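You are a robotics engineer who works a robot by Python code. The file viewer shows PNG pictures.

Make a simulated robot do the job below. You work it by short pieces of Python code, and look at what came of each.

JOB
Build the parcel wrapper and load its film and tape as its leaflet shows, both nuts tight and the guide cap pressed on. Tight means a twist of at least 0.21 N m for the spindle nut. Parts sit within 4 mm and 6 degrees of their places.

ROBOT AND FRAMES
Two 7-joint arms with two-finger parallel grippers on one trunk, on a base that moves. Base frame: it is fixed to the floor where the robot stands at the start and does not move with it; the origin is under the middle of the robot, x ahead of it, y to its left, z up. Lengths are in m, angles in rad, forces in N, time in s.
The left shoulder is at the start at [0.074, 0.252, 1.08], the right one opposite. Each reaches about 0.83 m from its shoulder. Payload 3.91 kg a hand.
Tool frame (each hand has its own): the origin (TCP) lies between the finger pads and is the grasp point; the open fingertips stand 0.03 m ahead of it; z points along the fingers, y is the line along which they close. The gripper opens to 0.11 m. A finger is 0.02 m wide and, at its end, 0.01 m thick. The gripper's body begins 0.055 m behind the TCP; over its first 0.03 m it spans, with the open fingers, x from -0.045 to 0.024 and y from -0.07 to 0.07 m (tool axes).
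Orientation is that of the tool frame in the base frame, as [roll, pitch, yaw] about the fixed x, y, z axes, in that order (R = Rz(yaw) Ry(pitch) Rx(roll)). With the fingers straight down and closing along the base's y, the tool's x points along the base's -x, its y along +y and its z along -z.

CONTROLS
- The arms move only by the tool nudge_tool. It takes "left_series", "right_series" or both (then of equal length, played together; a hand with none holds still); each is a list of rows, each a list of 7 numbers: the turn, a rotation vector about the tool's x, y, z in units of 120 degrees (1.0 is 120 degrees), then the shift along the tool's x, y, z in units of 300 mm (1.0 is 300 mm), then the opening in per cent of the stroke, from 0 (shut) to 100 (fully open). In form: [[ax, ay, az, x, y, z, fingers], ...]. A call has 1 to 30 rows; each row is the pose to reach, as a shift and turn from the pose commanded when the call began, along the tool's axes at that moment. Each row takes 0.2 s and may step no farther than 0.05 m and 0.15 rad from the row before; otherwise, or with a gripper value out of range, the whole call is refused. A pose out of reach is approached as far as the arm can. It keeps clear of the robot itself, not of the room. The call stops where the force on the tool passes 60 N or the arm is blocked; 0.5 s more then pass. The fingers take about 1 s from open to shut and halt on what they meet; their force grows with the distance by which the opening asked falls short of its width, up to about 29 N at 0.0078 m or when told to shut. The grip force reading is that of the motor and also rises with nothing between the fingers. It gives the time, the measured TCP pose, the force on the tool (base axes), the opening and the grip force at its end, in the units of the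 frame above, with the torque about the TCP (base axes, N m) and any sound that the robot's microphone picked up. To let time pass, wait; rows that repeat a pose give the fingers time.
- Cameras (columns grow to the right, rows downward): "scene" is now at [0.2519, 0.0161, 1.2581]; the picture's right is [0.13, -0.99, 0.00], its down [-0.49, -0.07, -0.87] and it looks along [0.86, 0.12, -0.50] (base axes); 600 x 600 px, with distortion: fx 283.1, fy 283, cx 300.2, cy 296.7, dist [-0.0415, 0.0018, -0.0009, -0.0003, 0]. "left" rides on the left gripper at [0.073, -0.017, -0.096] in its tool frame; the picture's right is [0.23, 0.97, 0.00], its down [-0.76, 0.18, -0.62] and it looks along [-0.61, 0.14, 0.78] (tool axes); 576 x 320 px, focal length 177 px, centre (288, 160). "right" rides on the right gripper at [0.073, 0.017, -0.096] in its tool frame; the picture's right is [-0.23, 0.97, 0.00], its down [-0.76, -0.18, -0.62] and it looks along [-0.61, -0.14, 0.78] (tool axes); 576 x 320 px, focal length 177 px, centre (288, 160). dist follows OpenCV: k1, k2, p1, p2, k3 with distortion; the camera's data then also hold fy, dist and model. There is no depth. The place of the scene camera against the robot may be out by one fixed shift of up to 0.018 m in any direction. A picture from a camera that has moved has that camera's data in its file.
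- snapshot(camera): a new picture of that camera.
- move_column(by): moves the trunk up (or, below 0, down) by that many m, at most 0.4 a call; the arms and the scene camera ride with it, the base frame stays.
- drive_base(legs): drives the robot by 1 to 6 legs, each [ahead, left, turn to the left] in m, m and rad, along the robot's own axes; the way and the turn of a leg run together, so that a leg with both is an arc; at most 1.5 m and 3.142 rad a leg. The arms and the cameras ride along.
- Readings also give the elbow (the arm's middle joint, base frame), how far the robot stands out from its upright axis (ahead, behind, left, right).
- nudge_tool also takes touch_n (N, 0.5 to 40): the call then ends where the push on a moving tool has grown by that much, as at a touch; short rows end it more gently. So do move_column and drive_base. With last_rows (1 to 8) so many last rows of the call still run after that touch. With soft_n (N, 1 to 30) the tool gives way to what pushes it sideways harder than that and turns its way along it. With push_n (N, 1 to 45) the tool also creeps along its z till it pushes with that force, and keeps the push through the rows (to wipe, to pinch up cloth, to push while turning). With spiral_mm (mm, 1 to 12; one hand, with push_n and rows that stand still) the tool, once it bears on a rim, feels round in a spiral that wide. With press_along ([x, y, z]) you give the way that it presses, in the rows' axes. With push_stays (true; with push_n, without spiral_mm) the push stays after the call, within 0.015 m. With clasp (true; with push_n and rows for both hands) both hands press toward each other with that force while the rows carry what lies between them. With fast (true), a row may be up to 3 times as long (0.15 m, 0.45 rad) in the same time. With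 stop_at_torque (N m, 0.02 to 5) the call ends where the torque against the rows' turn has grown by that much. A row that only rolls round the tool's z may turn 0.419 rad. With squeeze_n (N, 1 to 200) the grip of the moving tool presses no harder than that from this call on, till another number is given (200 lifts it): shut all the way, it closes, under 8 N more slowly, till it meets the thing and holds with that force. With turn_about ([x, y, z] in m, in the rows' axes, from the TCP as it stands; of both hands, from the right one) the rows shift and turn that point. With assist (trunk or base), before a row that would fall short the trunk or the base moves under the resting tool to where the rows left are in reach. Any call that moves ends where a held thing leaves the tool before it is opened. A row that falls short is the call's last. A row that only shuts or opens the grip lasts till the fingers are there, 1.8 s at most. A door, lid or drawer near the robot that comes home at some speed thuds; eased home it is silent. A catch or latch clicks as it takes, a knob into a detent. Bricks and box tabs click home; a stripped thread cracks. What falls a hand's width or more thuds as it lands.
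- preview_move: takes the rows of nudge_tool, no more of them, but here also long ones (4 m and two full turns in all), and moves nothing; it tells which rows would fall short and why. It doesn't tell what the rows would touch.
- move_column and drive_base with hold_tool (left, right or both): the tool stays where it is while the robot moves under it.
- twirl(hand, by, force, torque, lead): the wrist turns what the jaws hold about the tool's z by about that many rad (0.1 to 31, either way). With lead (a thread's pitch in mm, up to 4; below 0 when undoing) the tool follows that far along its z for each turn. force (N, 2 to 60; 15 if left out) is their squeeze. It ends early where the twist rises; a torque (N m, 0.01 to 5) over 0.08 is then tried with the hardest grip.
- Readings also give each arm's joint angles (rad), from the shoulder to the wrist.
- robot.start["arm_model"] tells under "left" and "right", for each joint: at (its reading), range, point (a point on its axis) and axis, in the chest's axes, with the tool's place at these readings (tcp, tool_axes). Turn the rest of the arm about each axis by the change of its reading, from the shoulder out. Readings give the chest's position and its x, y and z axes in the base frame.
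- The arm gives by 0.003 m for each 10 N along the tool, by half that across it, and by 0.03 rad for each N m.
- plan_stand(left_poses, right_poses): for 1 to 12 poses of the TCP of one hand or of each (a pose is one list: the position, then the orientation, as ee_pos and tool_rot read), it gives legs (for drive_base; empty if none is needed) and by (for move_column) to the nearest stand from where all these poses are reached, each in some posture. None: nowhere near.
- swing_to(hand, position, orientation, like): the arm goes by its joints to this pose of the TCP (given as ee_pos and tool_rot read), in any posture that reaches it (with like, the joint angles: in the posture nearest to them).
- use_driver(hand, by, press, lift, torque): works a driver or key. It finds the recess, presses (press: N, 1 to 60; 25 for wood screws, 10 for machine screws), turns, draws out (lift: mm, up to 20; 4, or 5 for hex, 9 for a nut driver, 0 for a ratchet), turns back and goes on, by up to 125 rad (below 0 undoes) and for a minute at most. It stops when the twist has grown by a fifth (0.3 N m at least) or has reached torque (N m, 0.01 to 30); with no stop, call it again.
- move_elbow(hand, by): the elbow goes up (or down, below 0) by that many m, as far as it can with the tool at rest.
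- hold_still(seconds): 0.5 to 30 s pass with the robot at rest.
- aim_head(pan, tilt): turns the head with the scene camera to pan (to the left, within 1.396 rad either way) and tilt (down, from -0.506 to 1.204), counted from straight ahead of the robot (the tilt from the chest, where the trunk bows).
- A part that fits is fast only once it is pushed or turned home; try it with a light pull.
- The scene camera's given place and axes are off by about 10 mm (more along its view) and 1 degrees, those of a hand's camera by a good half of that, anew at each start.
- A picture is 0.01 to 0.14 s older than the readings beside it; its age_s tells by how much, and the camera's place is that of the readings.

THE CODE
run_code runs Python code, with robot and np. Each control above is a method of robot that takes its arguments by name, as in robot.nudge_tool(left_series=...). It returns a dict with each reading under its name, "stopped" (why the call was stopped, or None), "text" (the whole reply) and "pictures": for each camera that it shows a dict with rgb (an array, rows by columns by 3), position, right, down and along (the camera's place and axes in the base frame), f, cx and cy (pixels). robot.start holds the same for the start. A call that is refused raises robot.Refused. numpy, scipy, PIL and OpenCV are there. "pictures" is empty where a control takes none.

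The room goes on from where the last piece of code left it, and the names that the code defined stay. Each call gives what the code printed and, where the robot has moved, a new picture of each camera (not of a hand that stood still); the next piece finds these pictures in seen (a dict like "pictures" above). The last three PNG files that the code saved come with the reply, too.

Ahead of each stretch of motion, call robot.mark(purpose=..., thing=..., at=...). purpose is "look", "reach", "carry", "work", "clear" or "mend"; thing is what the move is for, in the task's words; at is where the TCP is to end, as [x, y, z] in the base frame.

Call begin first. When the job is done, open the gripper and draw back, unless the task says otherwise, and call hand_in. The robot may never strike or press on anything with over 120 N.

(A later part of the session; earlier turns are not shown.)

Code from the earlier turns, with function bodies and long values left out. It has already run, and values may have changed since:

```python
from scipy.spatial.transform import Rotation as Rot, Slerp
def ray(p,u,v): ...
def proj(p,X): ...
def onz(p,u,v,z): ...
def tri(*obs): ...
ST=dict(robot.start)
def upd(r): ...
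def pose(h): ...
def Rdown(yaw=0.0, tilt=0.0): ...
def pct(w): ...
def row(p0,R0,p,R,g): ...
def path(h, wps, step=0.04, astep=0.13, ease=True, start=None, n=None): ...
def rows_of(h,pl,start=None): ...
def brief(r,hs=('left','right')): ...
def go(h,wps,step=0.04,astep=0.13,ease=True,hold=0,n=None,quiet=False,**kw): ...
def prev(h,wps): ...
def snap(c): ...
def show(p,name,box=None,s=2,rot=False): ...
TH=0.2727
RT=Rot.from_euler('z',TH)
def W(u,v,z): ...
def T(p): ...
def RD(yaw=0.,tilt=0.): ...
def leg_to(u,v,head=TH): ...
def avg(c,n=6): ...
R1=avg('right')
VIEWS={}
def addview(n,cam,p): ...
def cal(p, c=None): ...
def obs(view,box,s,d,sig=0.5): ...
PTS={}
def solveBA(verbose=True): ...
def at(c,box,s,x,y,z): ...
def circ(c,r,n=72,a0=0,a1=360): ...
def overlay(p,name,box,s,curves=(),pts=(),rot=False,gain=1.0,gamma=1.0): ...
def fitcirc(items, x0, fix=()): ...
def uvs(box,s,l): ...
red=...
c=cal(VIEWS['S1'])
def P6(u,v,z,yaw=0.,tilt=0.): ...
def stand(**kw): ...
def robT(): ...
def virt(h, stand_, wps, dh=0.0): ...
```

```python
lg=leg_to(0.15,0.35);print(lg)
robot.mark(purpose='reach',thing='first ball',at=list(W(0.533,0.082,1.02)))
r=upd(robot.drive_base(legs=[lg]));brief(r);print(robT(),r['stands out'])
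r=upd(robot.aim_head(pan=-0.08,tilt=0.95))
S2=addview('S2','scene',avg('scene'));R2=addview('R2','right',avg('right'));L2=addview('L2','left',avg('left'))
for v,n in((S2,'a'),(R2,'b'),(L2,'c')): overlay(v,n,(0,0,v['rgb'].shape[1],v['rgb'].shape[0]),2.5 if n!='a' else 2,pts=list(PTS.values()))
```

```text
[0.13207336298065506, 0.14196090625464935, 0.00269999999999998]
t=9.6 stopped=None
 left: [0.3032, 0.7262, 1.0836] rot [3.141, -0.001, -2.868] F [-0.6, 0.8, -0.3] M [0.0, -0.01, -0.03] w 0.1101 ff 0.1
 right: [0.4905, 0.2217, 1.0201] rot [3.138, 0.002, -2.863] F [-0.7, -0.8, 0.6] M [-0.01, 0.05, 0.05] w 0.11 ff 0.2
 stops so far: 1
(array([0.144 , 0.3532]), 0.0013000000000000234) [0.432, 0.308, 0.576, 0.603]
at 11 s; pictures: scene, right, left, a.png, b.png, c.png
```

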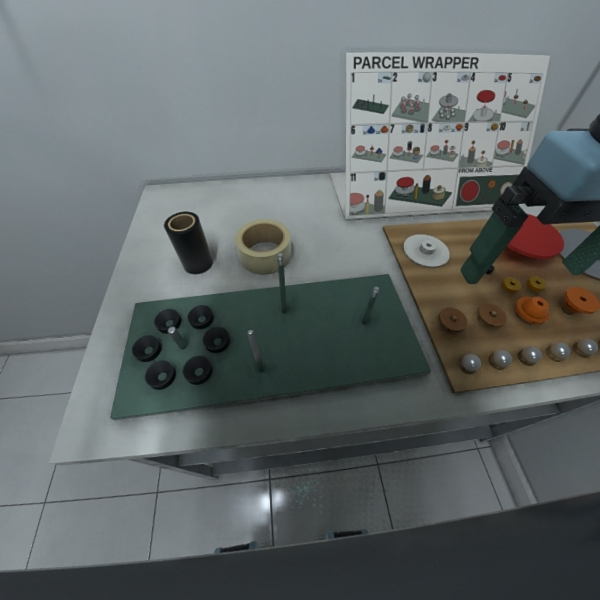

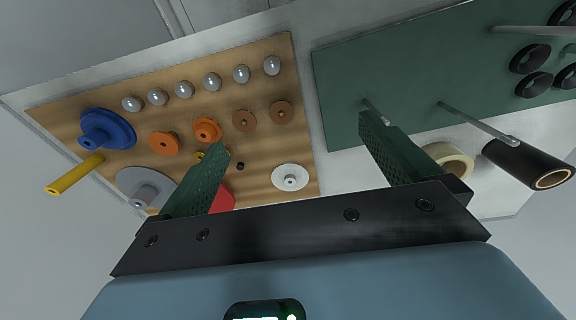

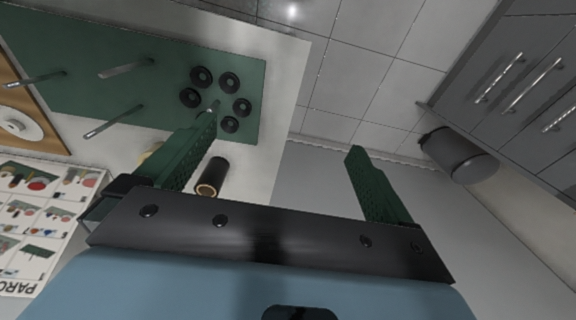

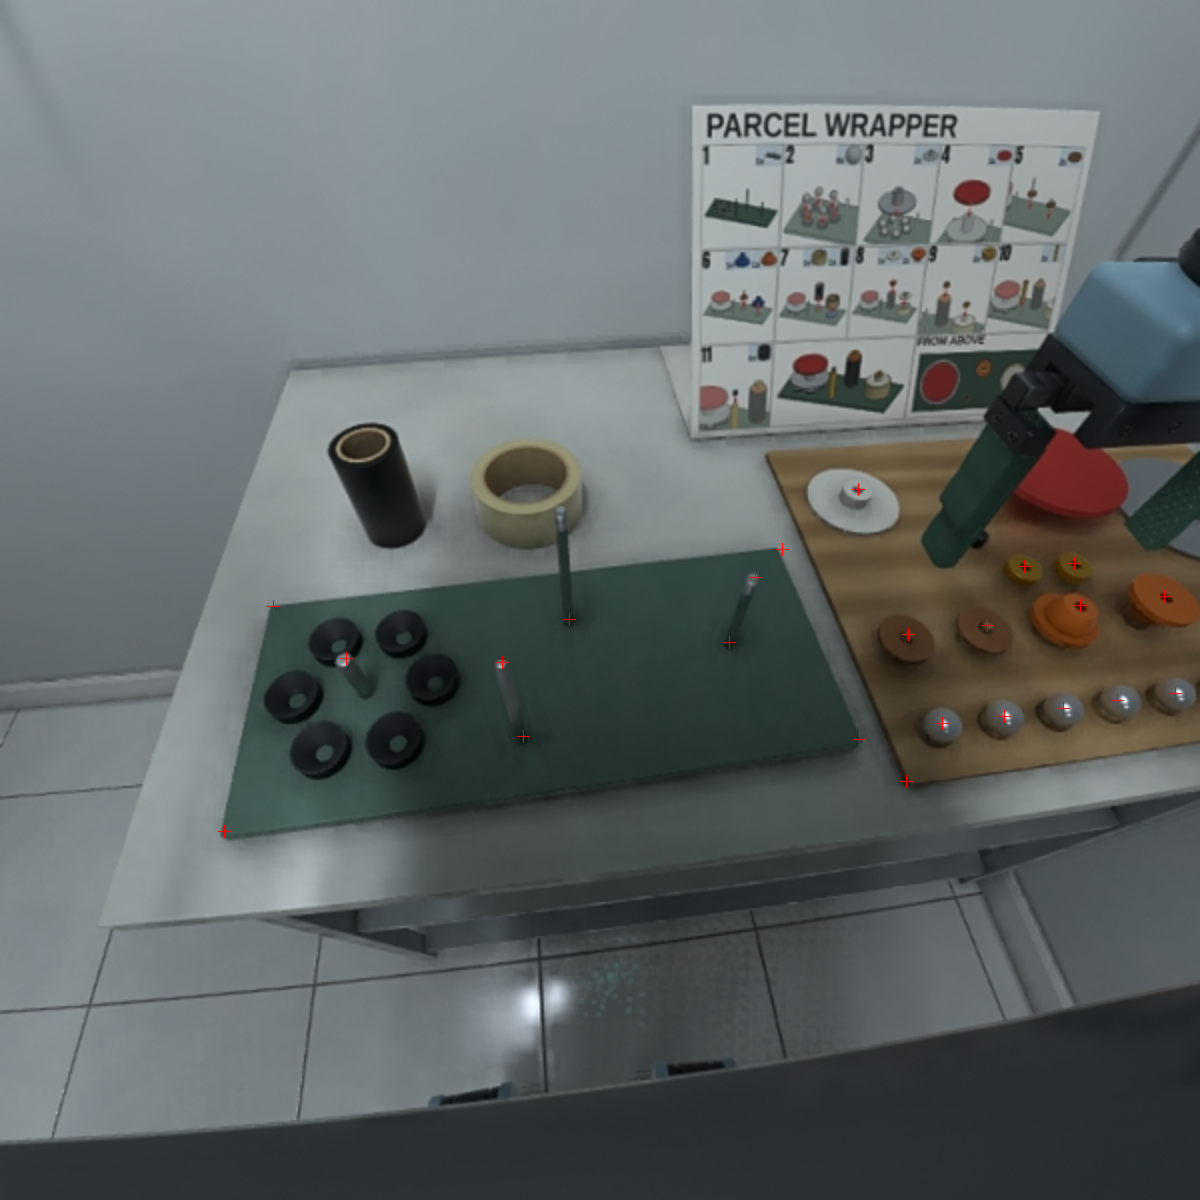

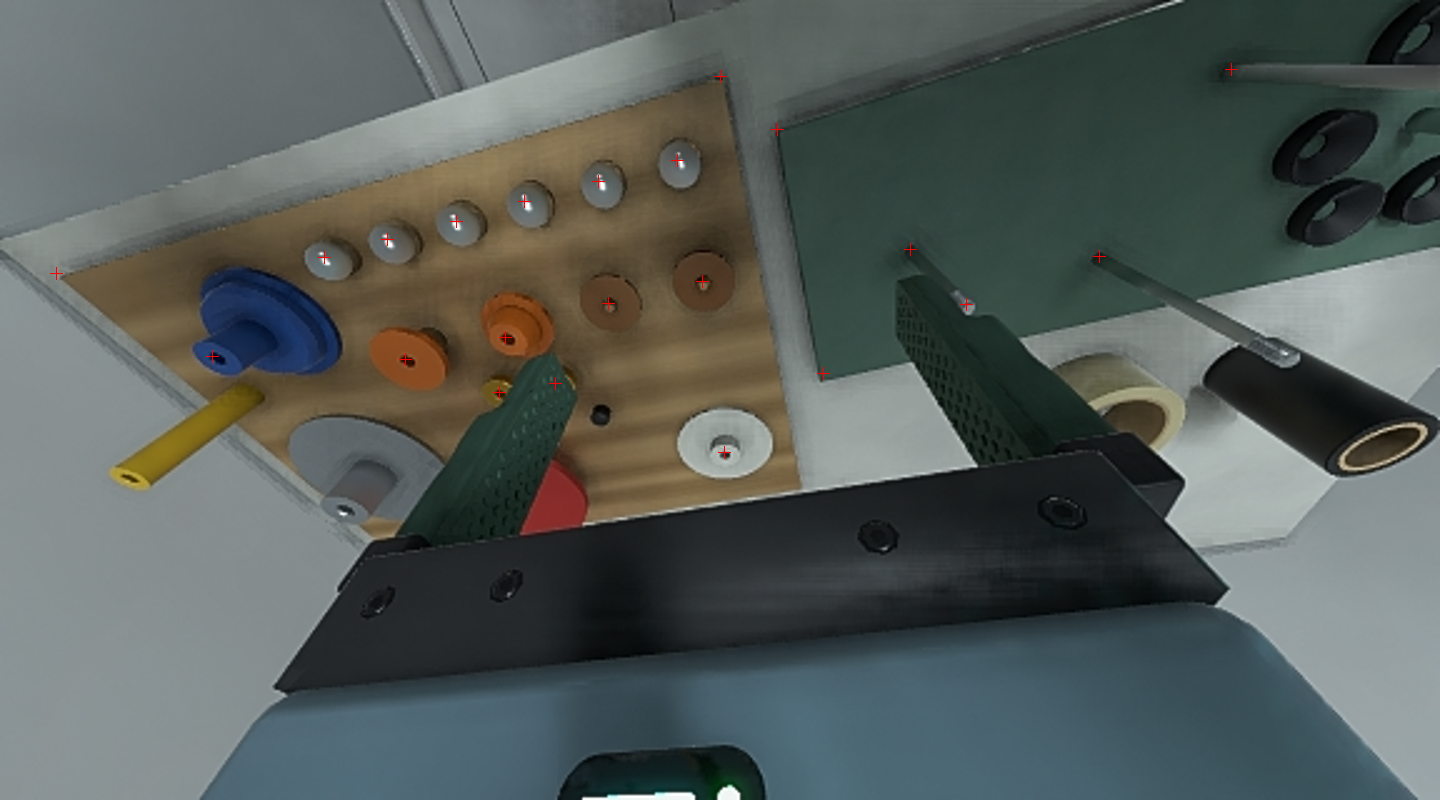

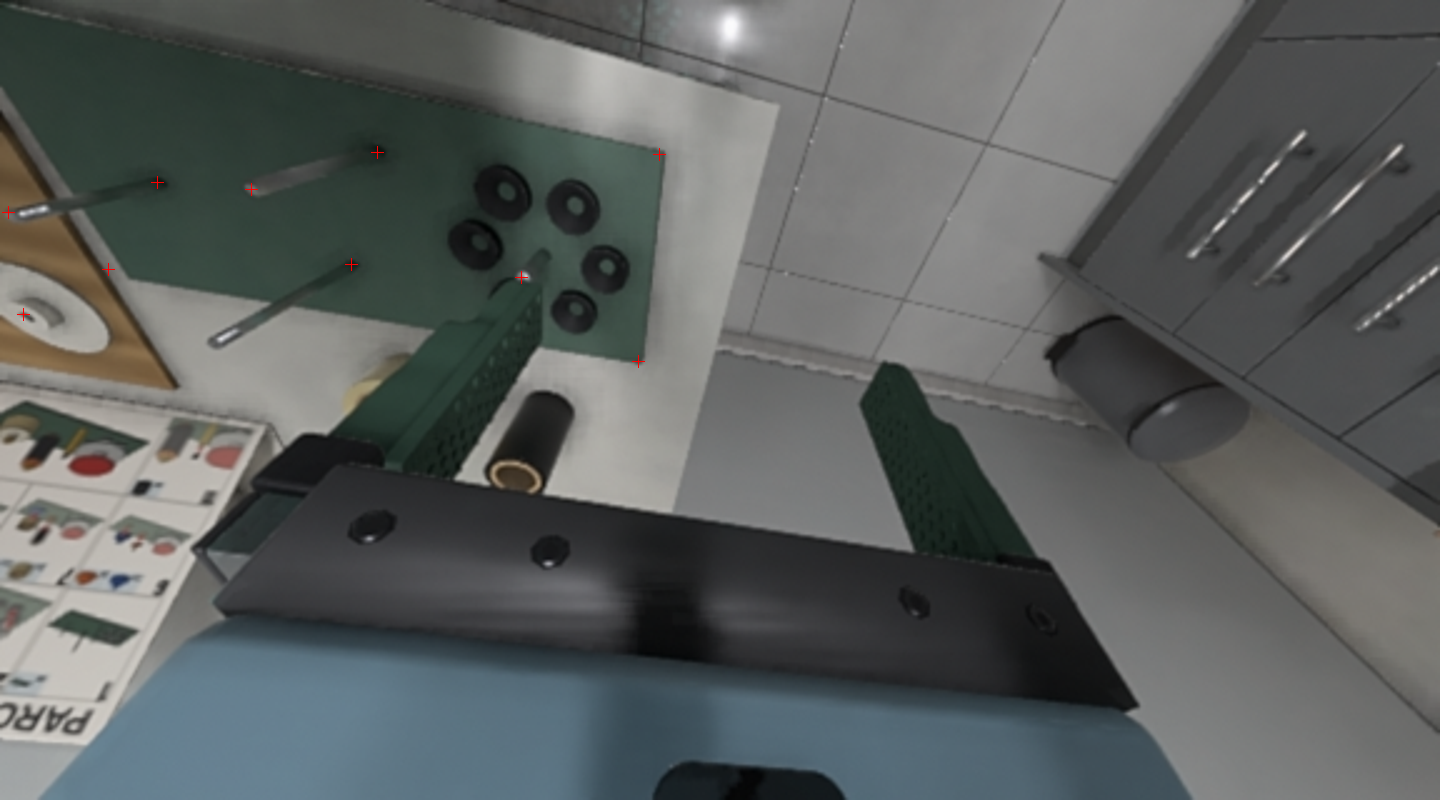

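```python
show(S2,'a',(340,48,555,225),7)
def tool_pts(p,h,X):
    st=p['st'];return T(np.array(st[h+'_ee_pos'])+Rot.from_euler('xyz',st[h+'_tool_rot']).apply(X))
def seg(a,b,n=12): return np.linspace(a,b,n)
def fingers(p,h):
    w=p['st'][h+'_width']/2;cs=[]
    for s in(-1,1):
        cs.append(tool_pts(p,h,np.vstack([seg([-.01,s*w,.03],[.01,s*w,.03]),seg([.01,s*w,.03],[.01,s*w,-.03],25),seg([-.01,s*w,.03],[-.01,s*w,-.03],25),seg([.01,s*w,.03],[.01,s*(w+.01),.03],6)])))
    return cs
overlay(R1,'b',(150,100,450,225),5,curves=fingers(VIEWS['R1'],'right'),gamma=0.6) if False else overlay(VIEWS['R1'],'b',(150,100,450,225),5,curves=fingers(VIEWS['R1'],'right'),gamma=0.6)
overlay(L2,'c',(130,100,430,225),5,curves=fingers(L2,'left'),gamma=0.6)
```

```text
at 11 s; pictures: a.png, b.png, c.png
```

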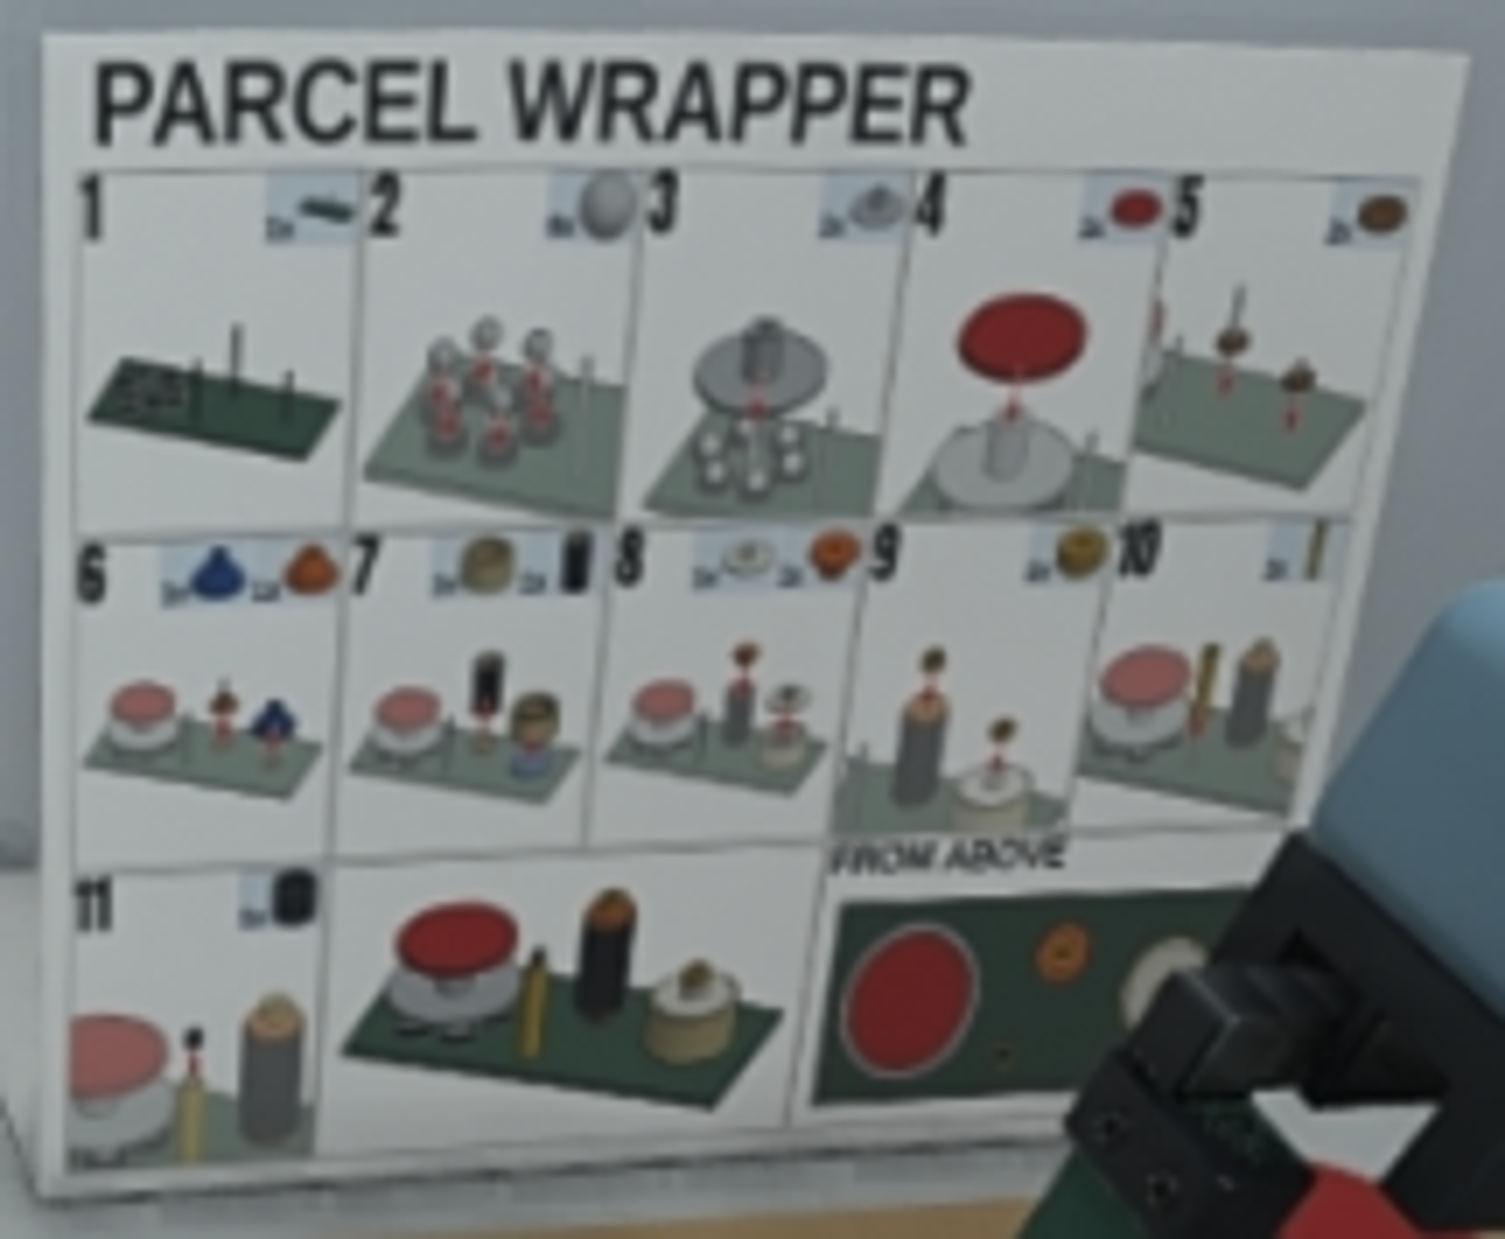

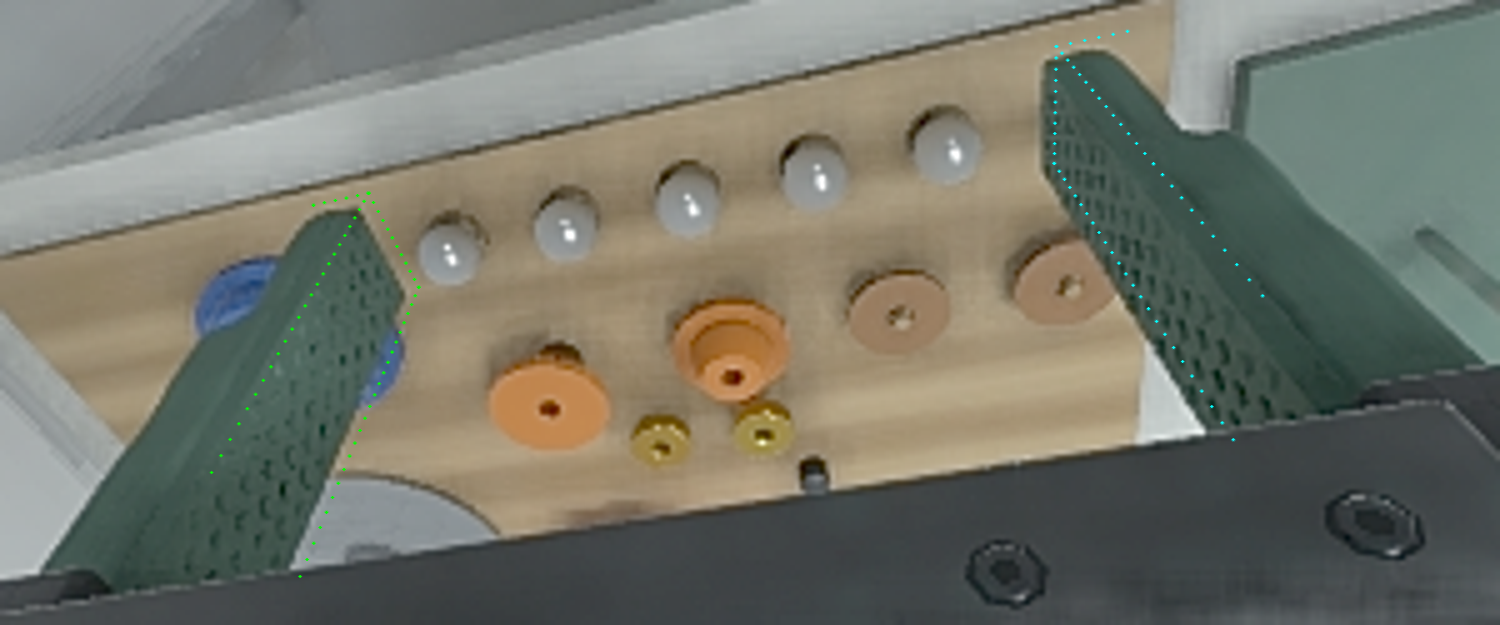

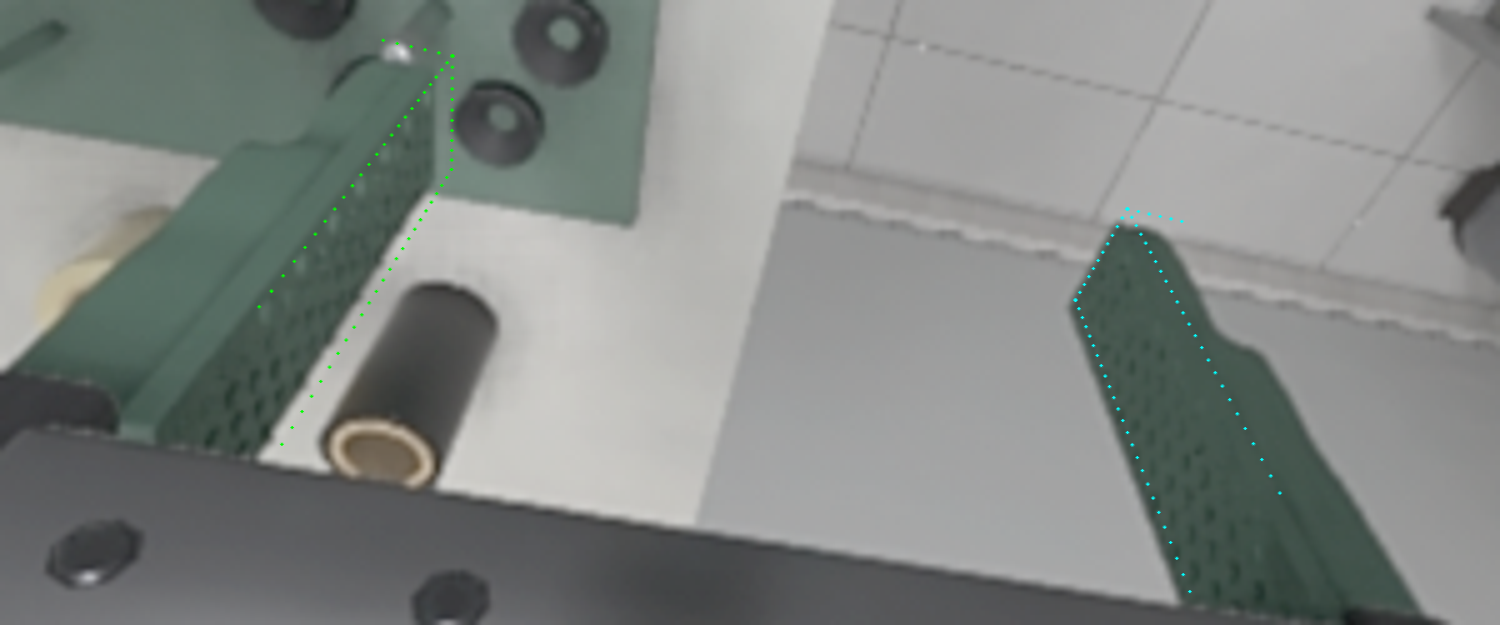

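```python
overlay(R2,'a',(15,20,335,220),4.7,gamma=0.7)
overlay(R2,'b',(300,0,576,200),5.4,gamma=0.6)
overlay(L2,'c',(0,30,280,205),5.3,gamma=0.6)
```

```text
at 11 s; pictures: a.png, b.png, c.png
```

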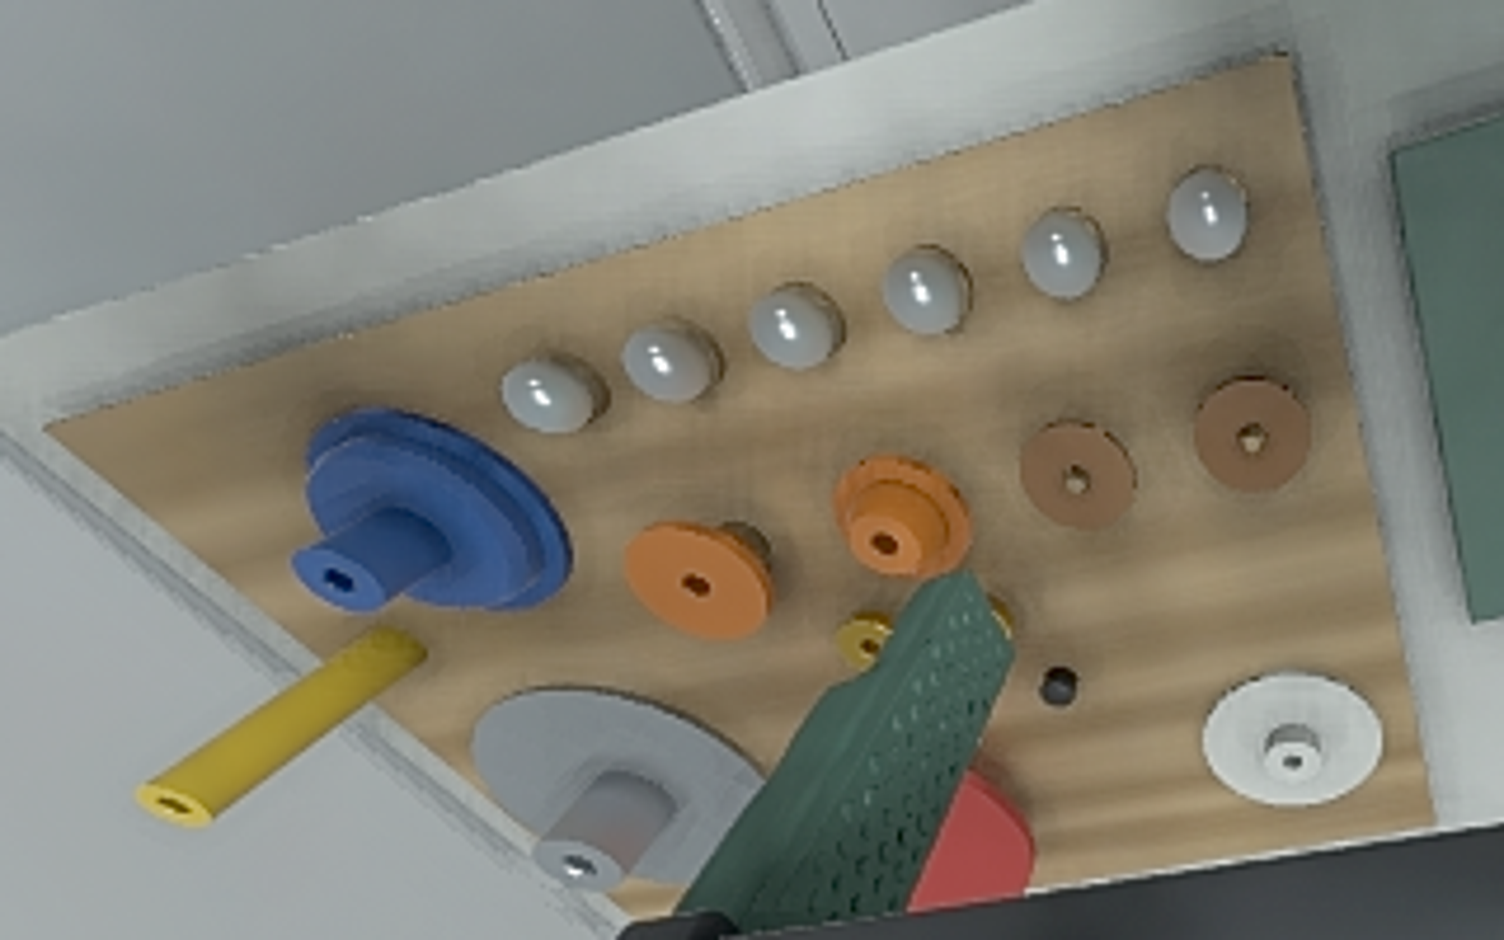

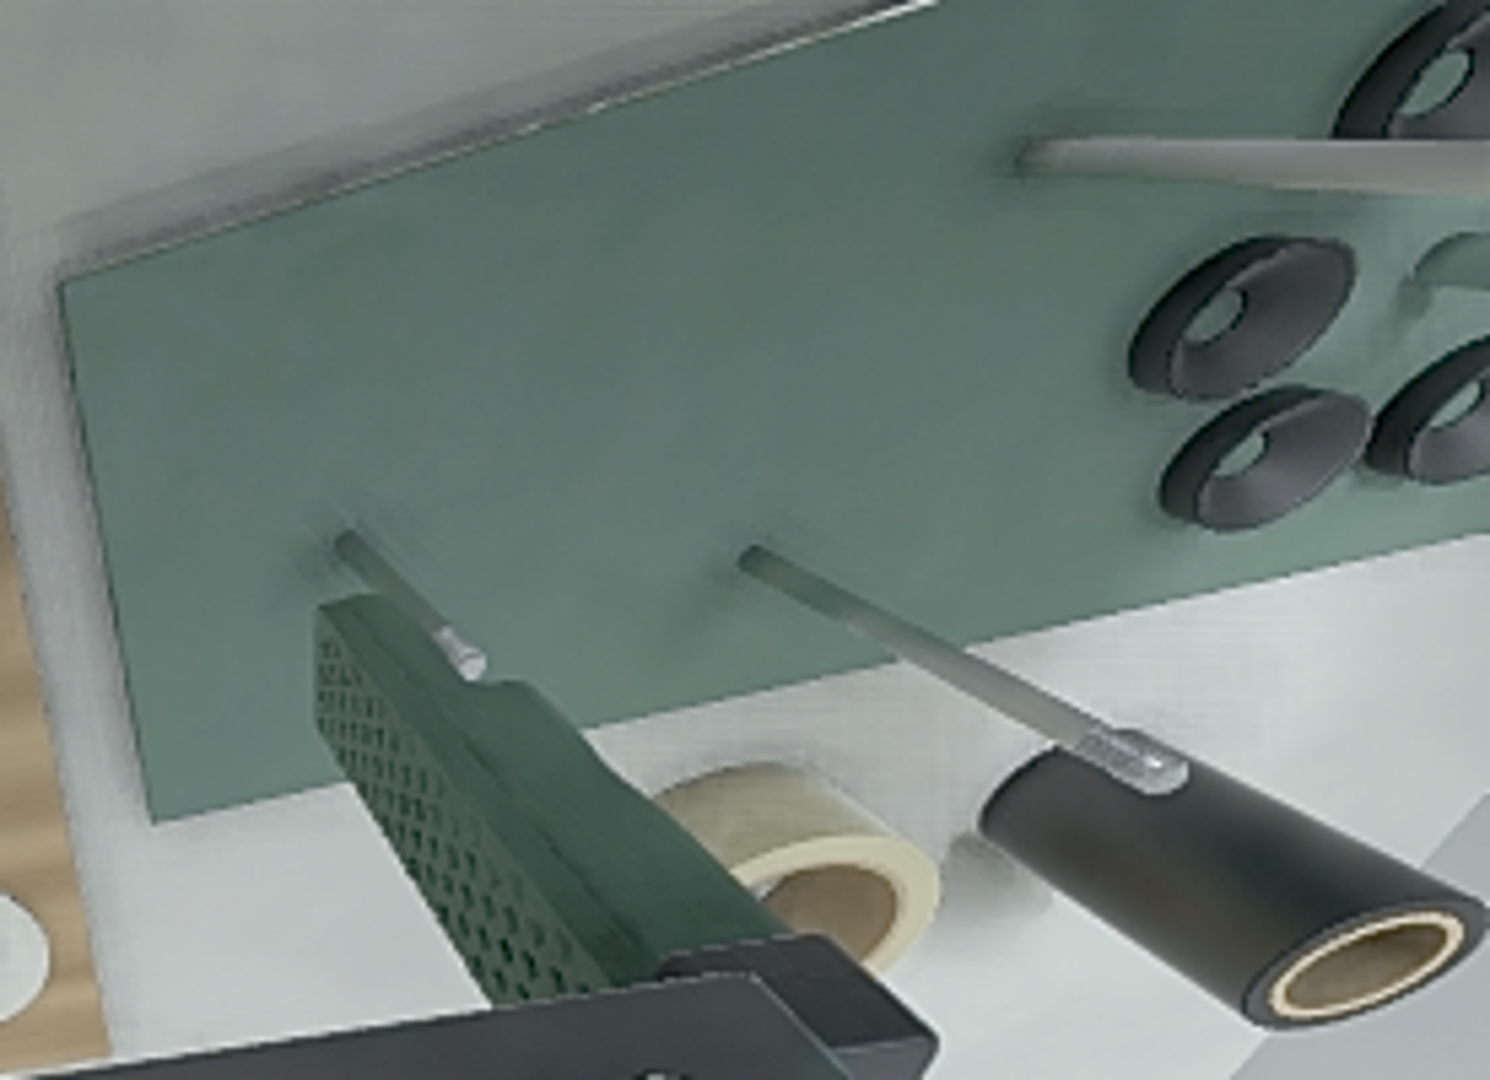

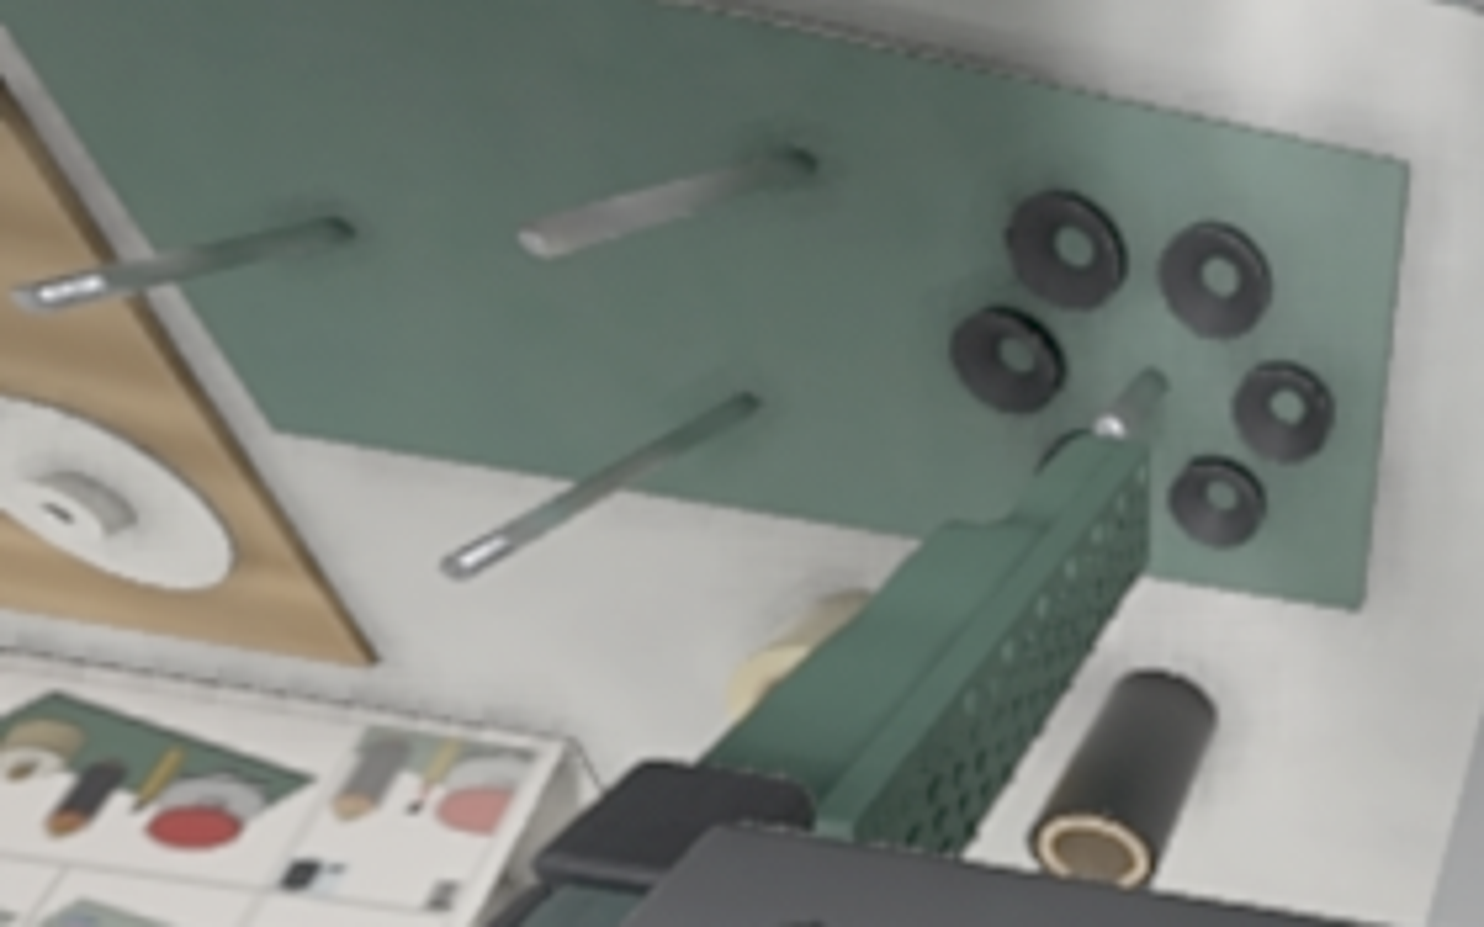

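```python
overlay(S2,'a',(100,200,350,425),6,gamma=0.6)
overlay(S2,'b',(350,215,600,400),6,gamma=0.6)
```

```text
at 11 s; pictures: a.png, b.png
```

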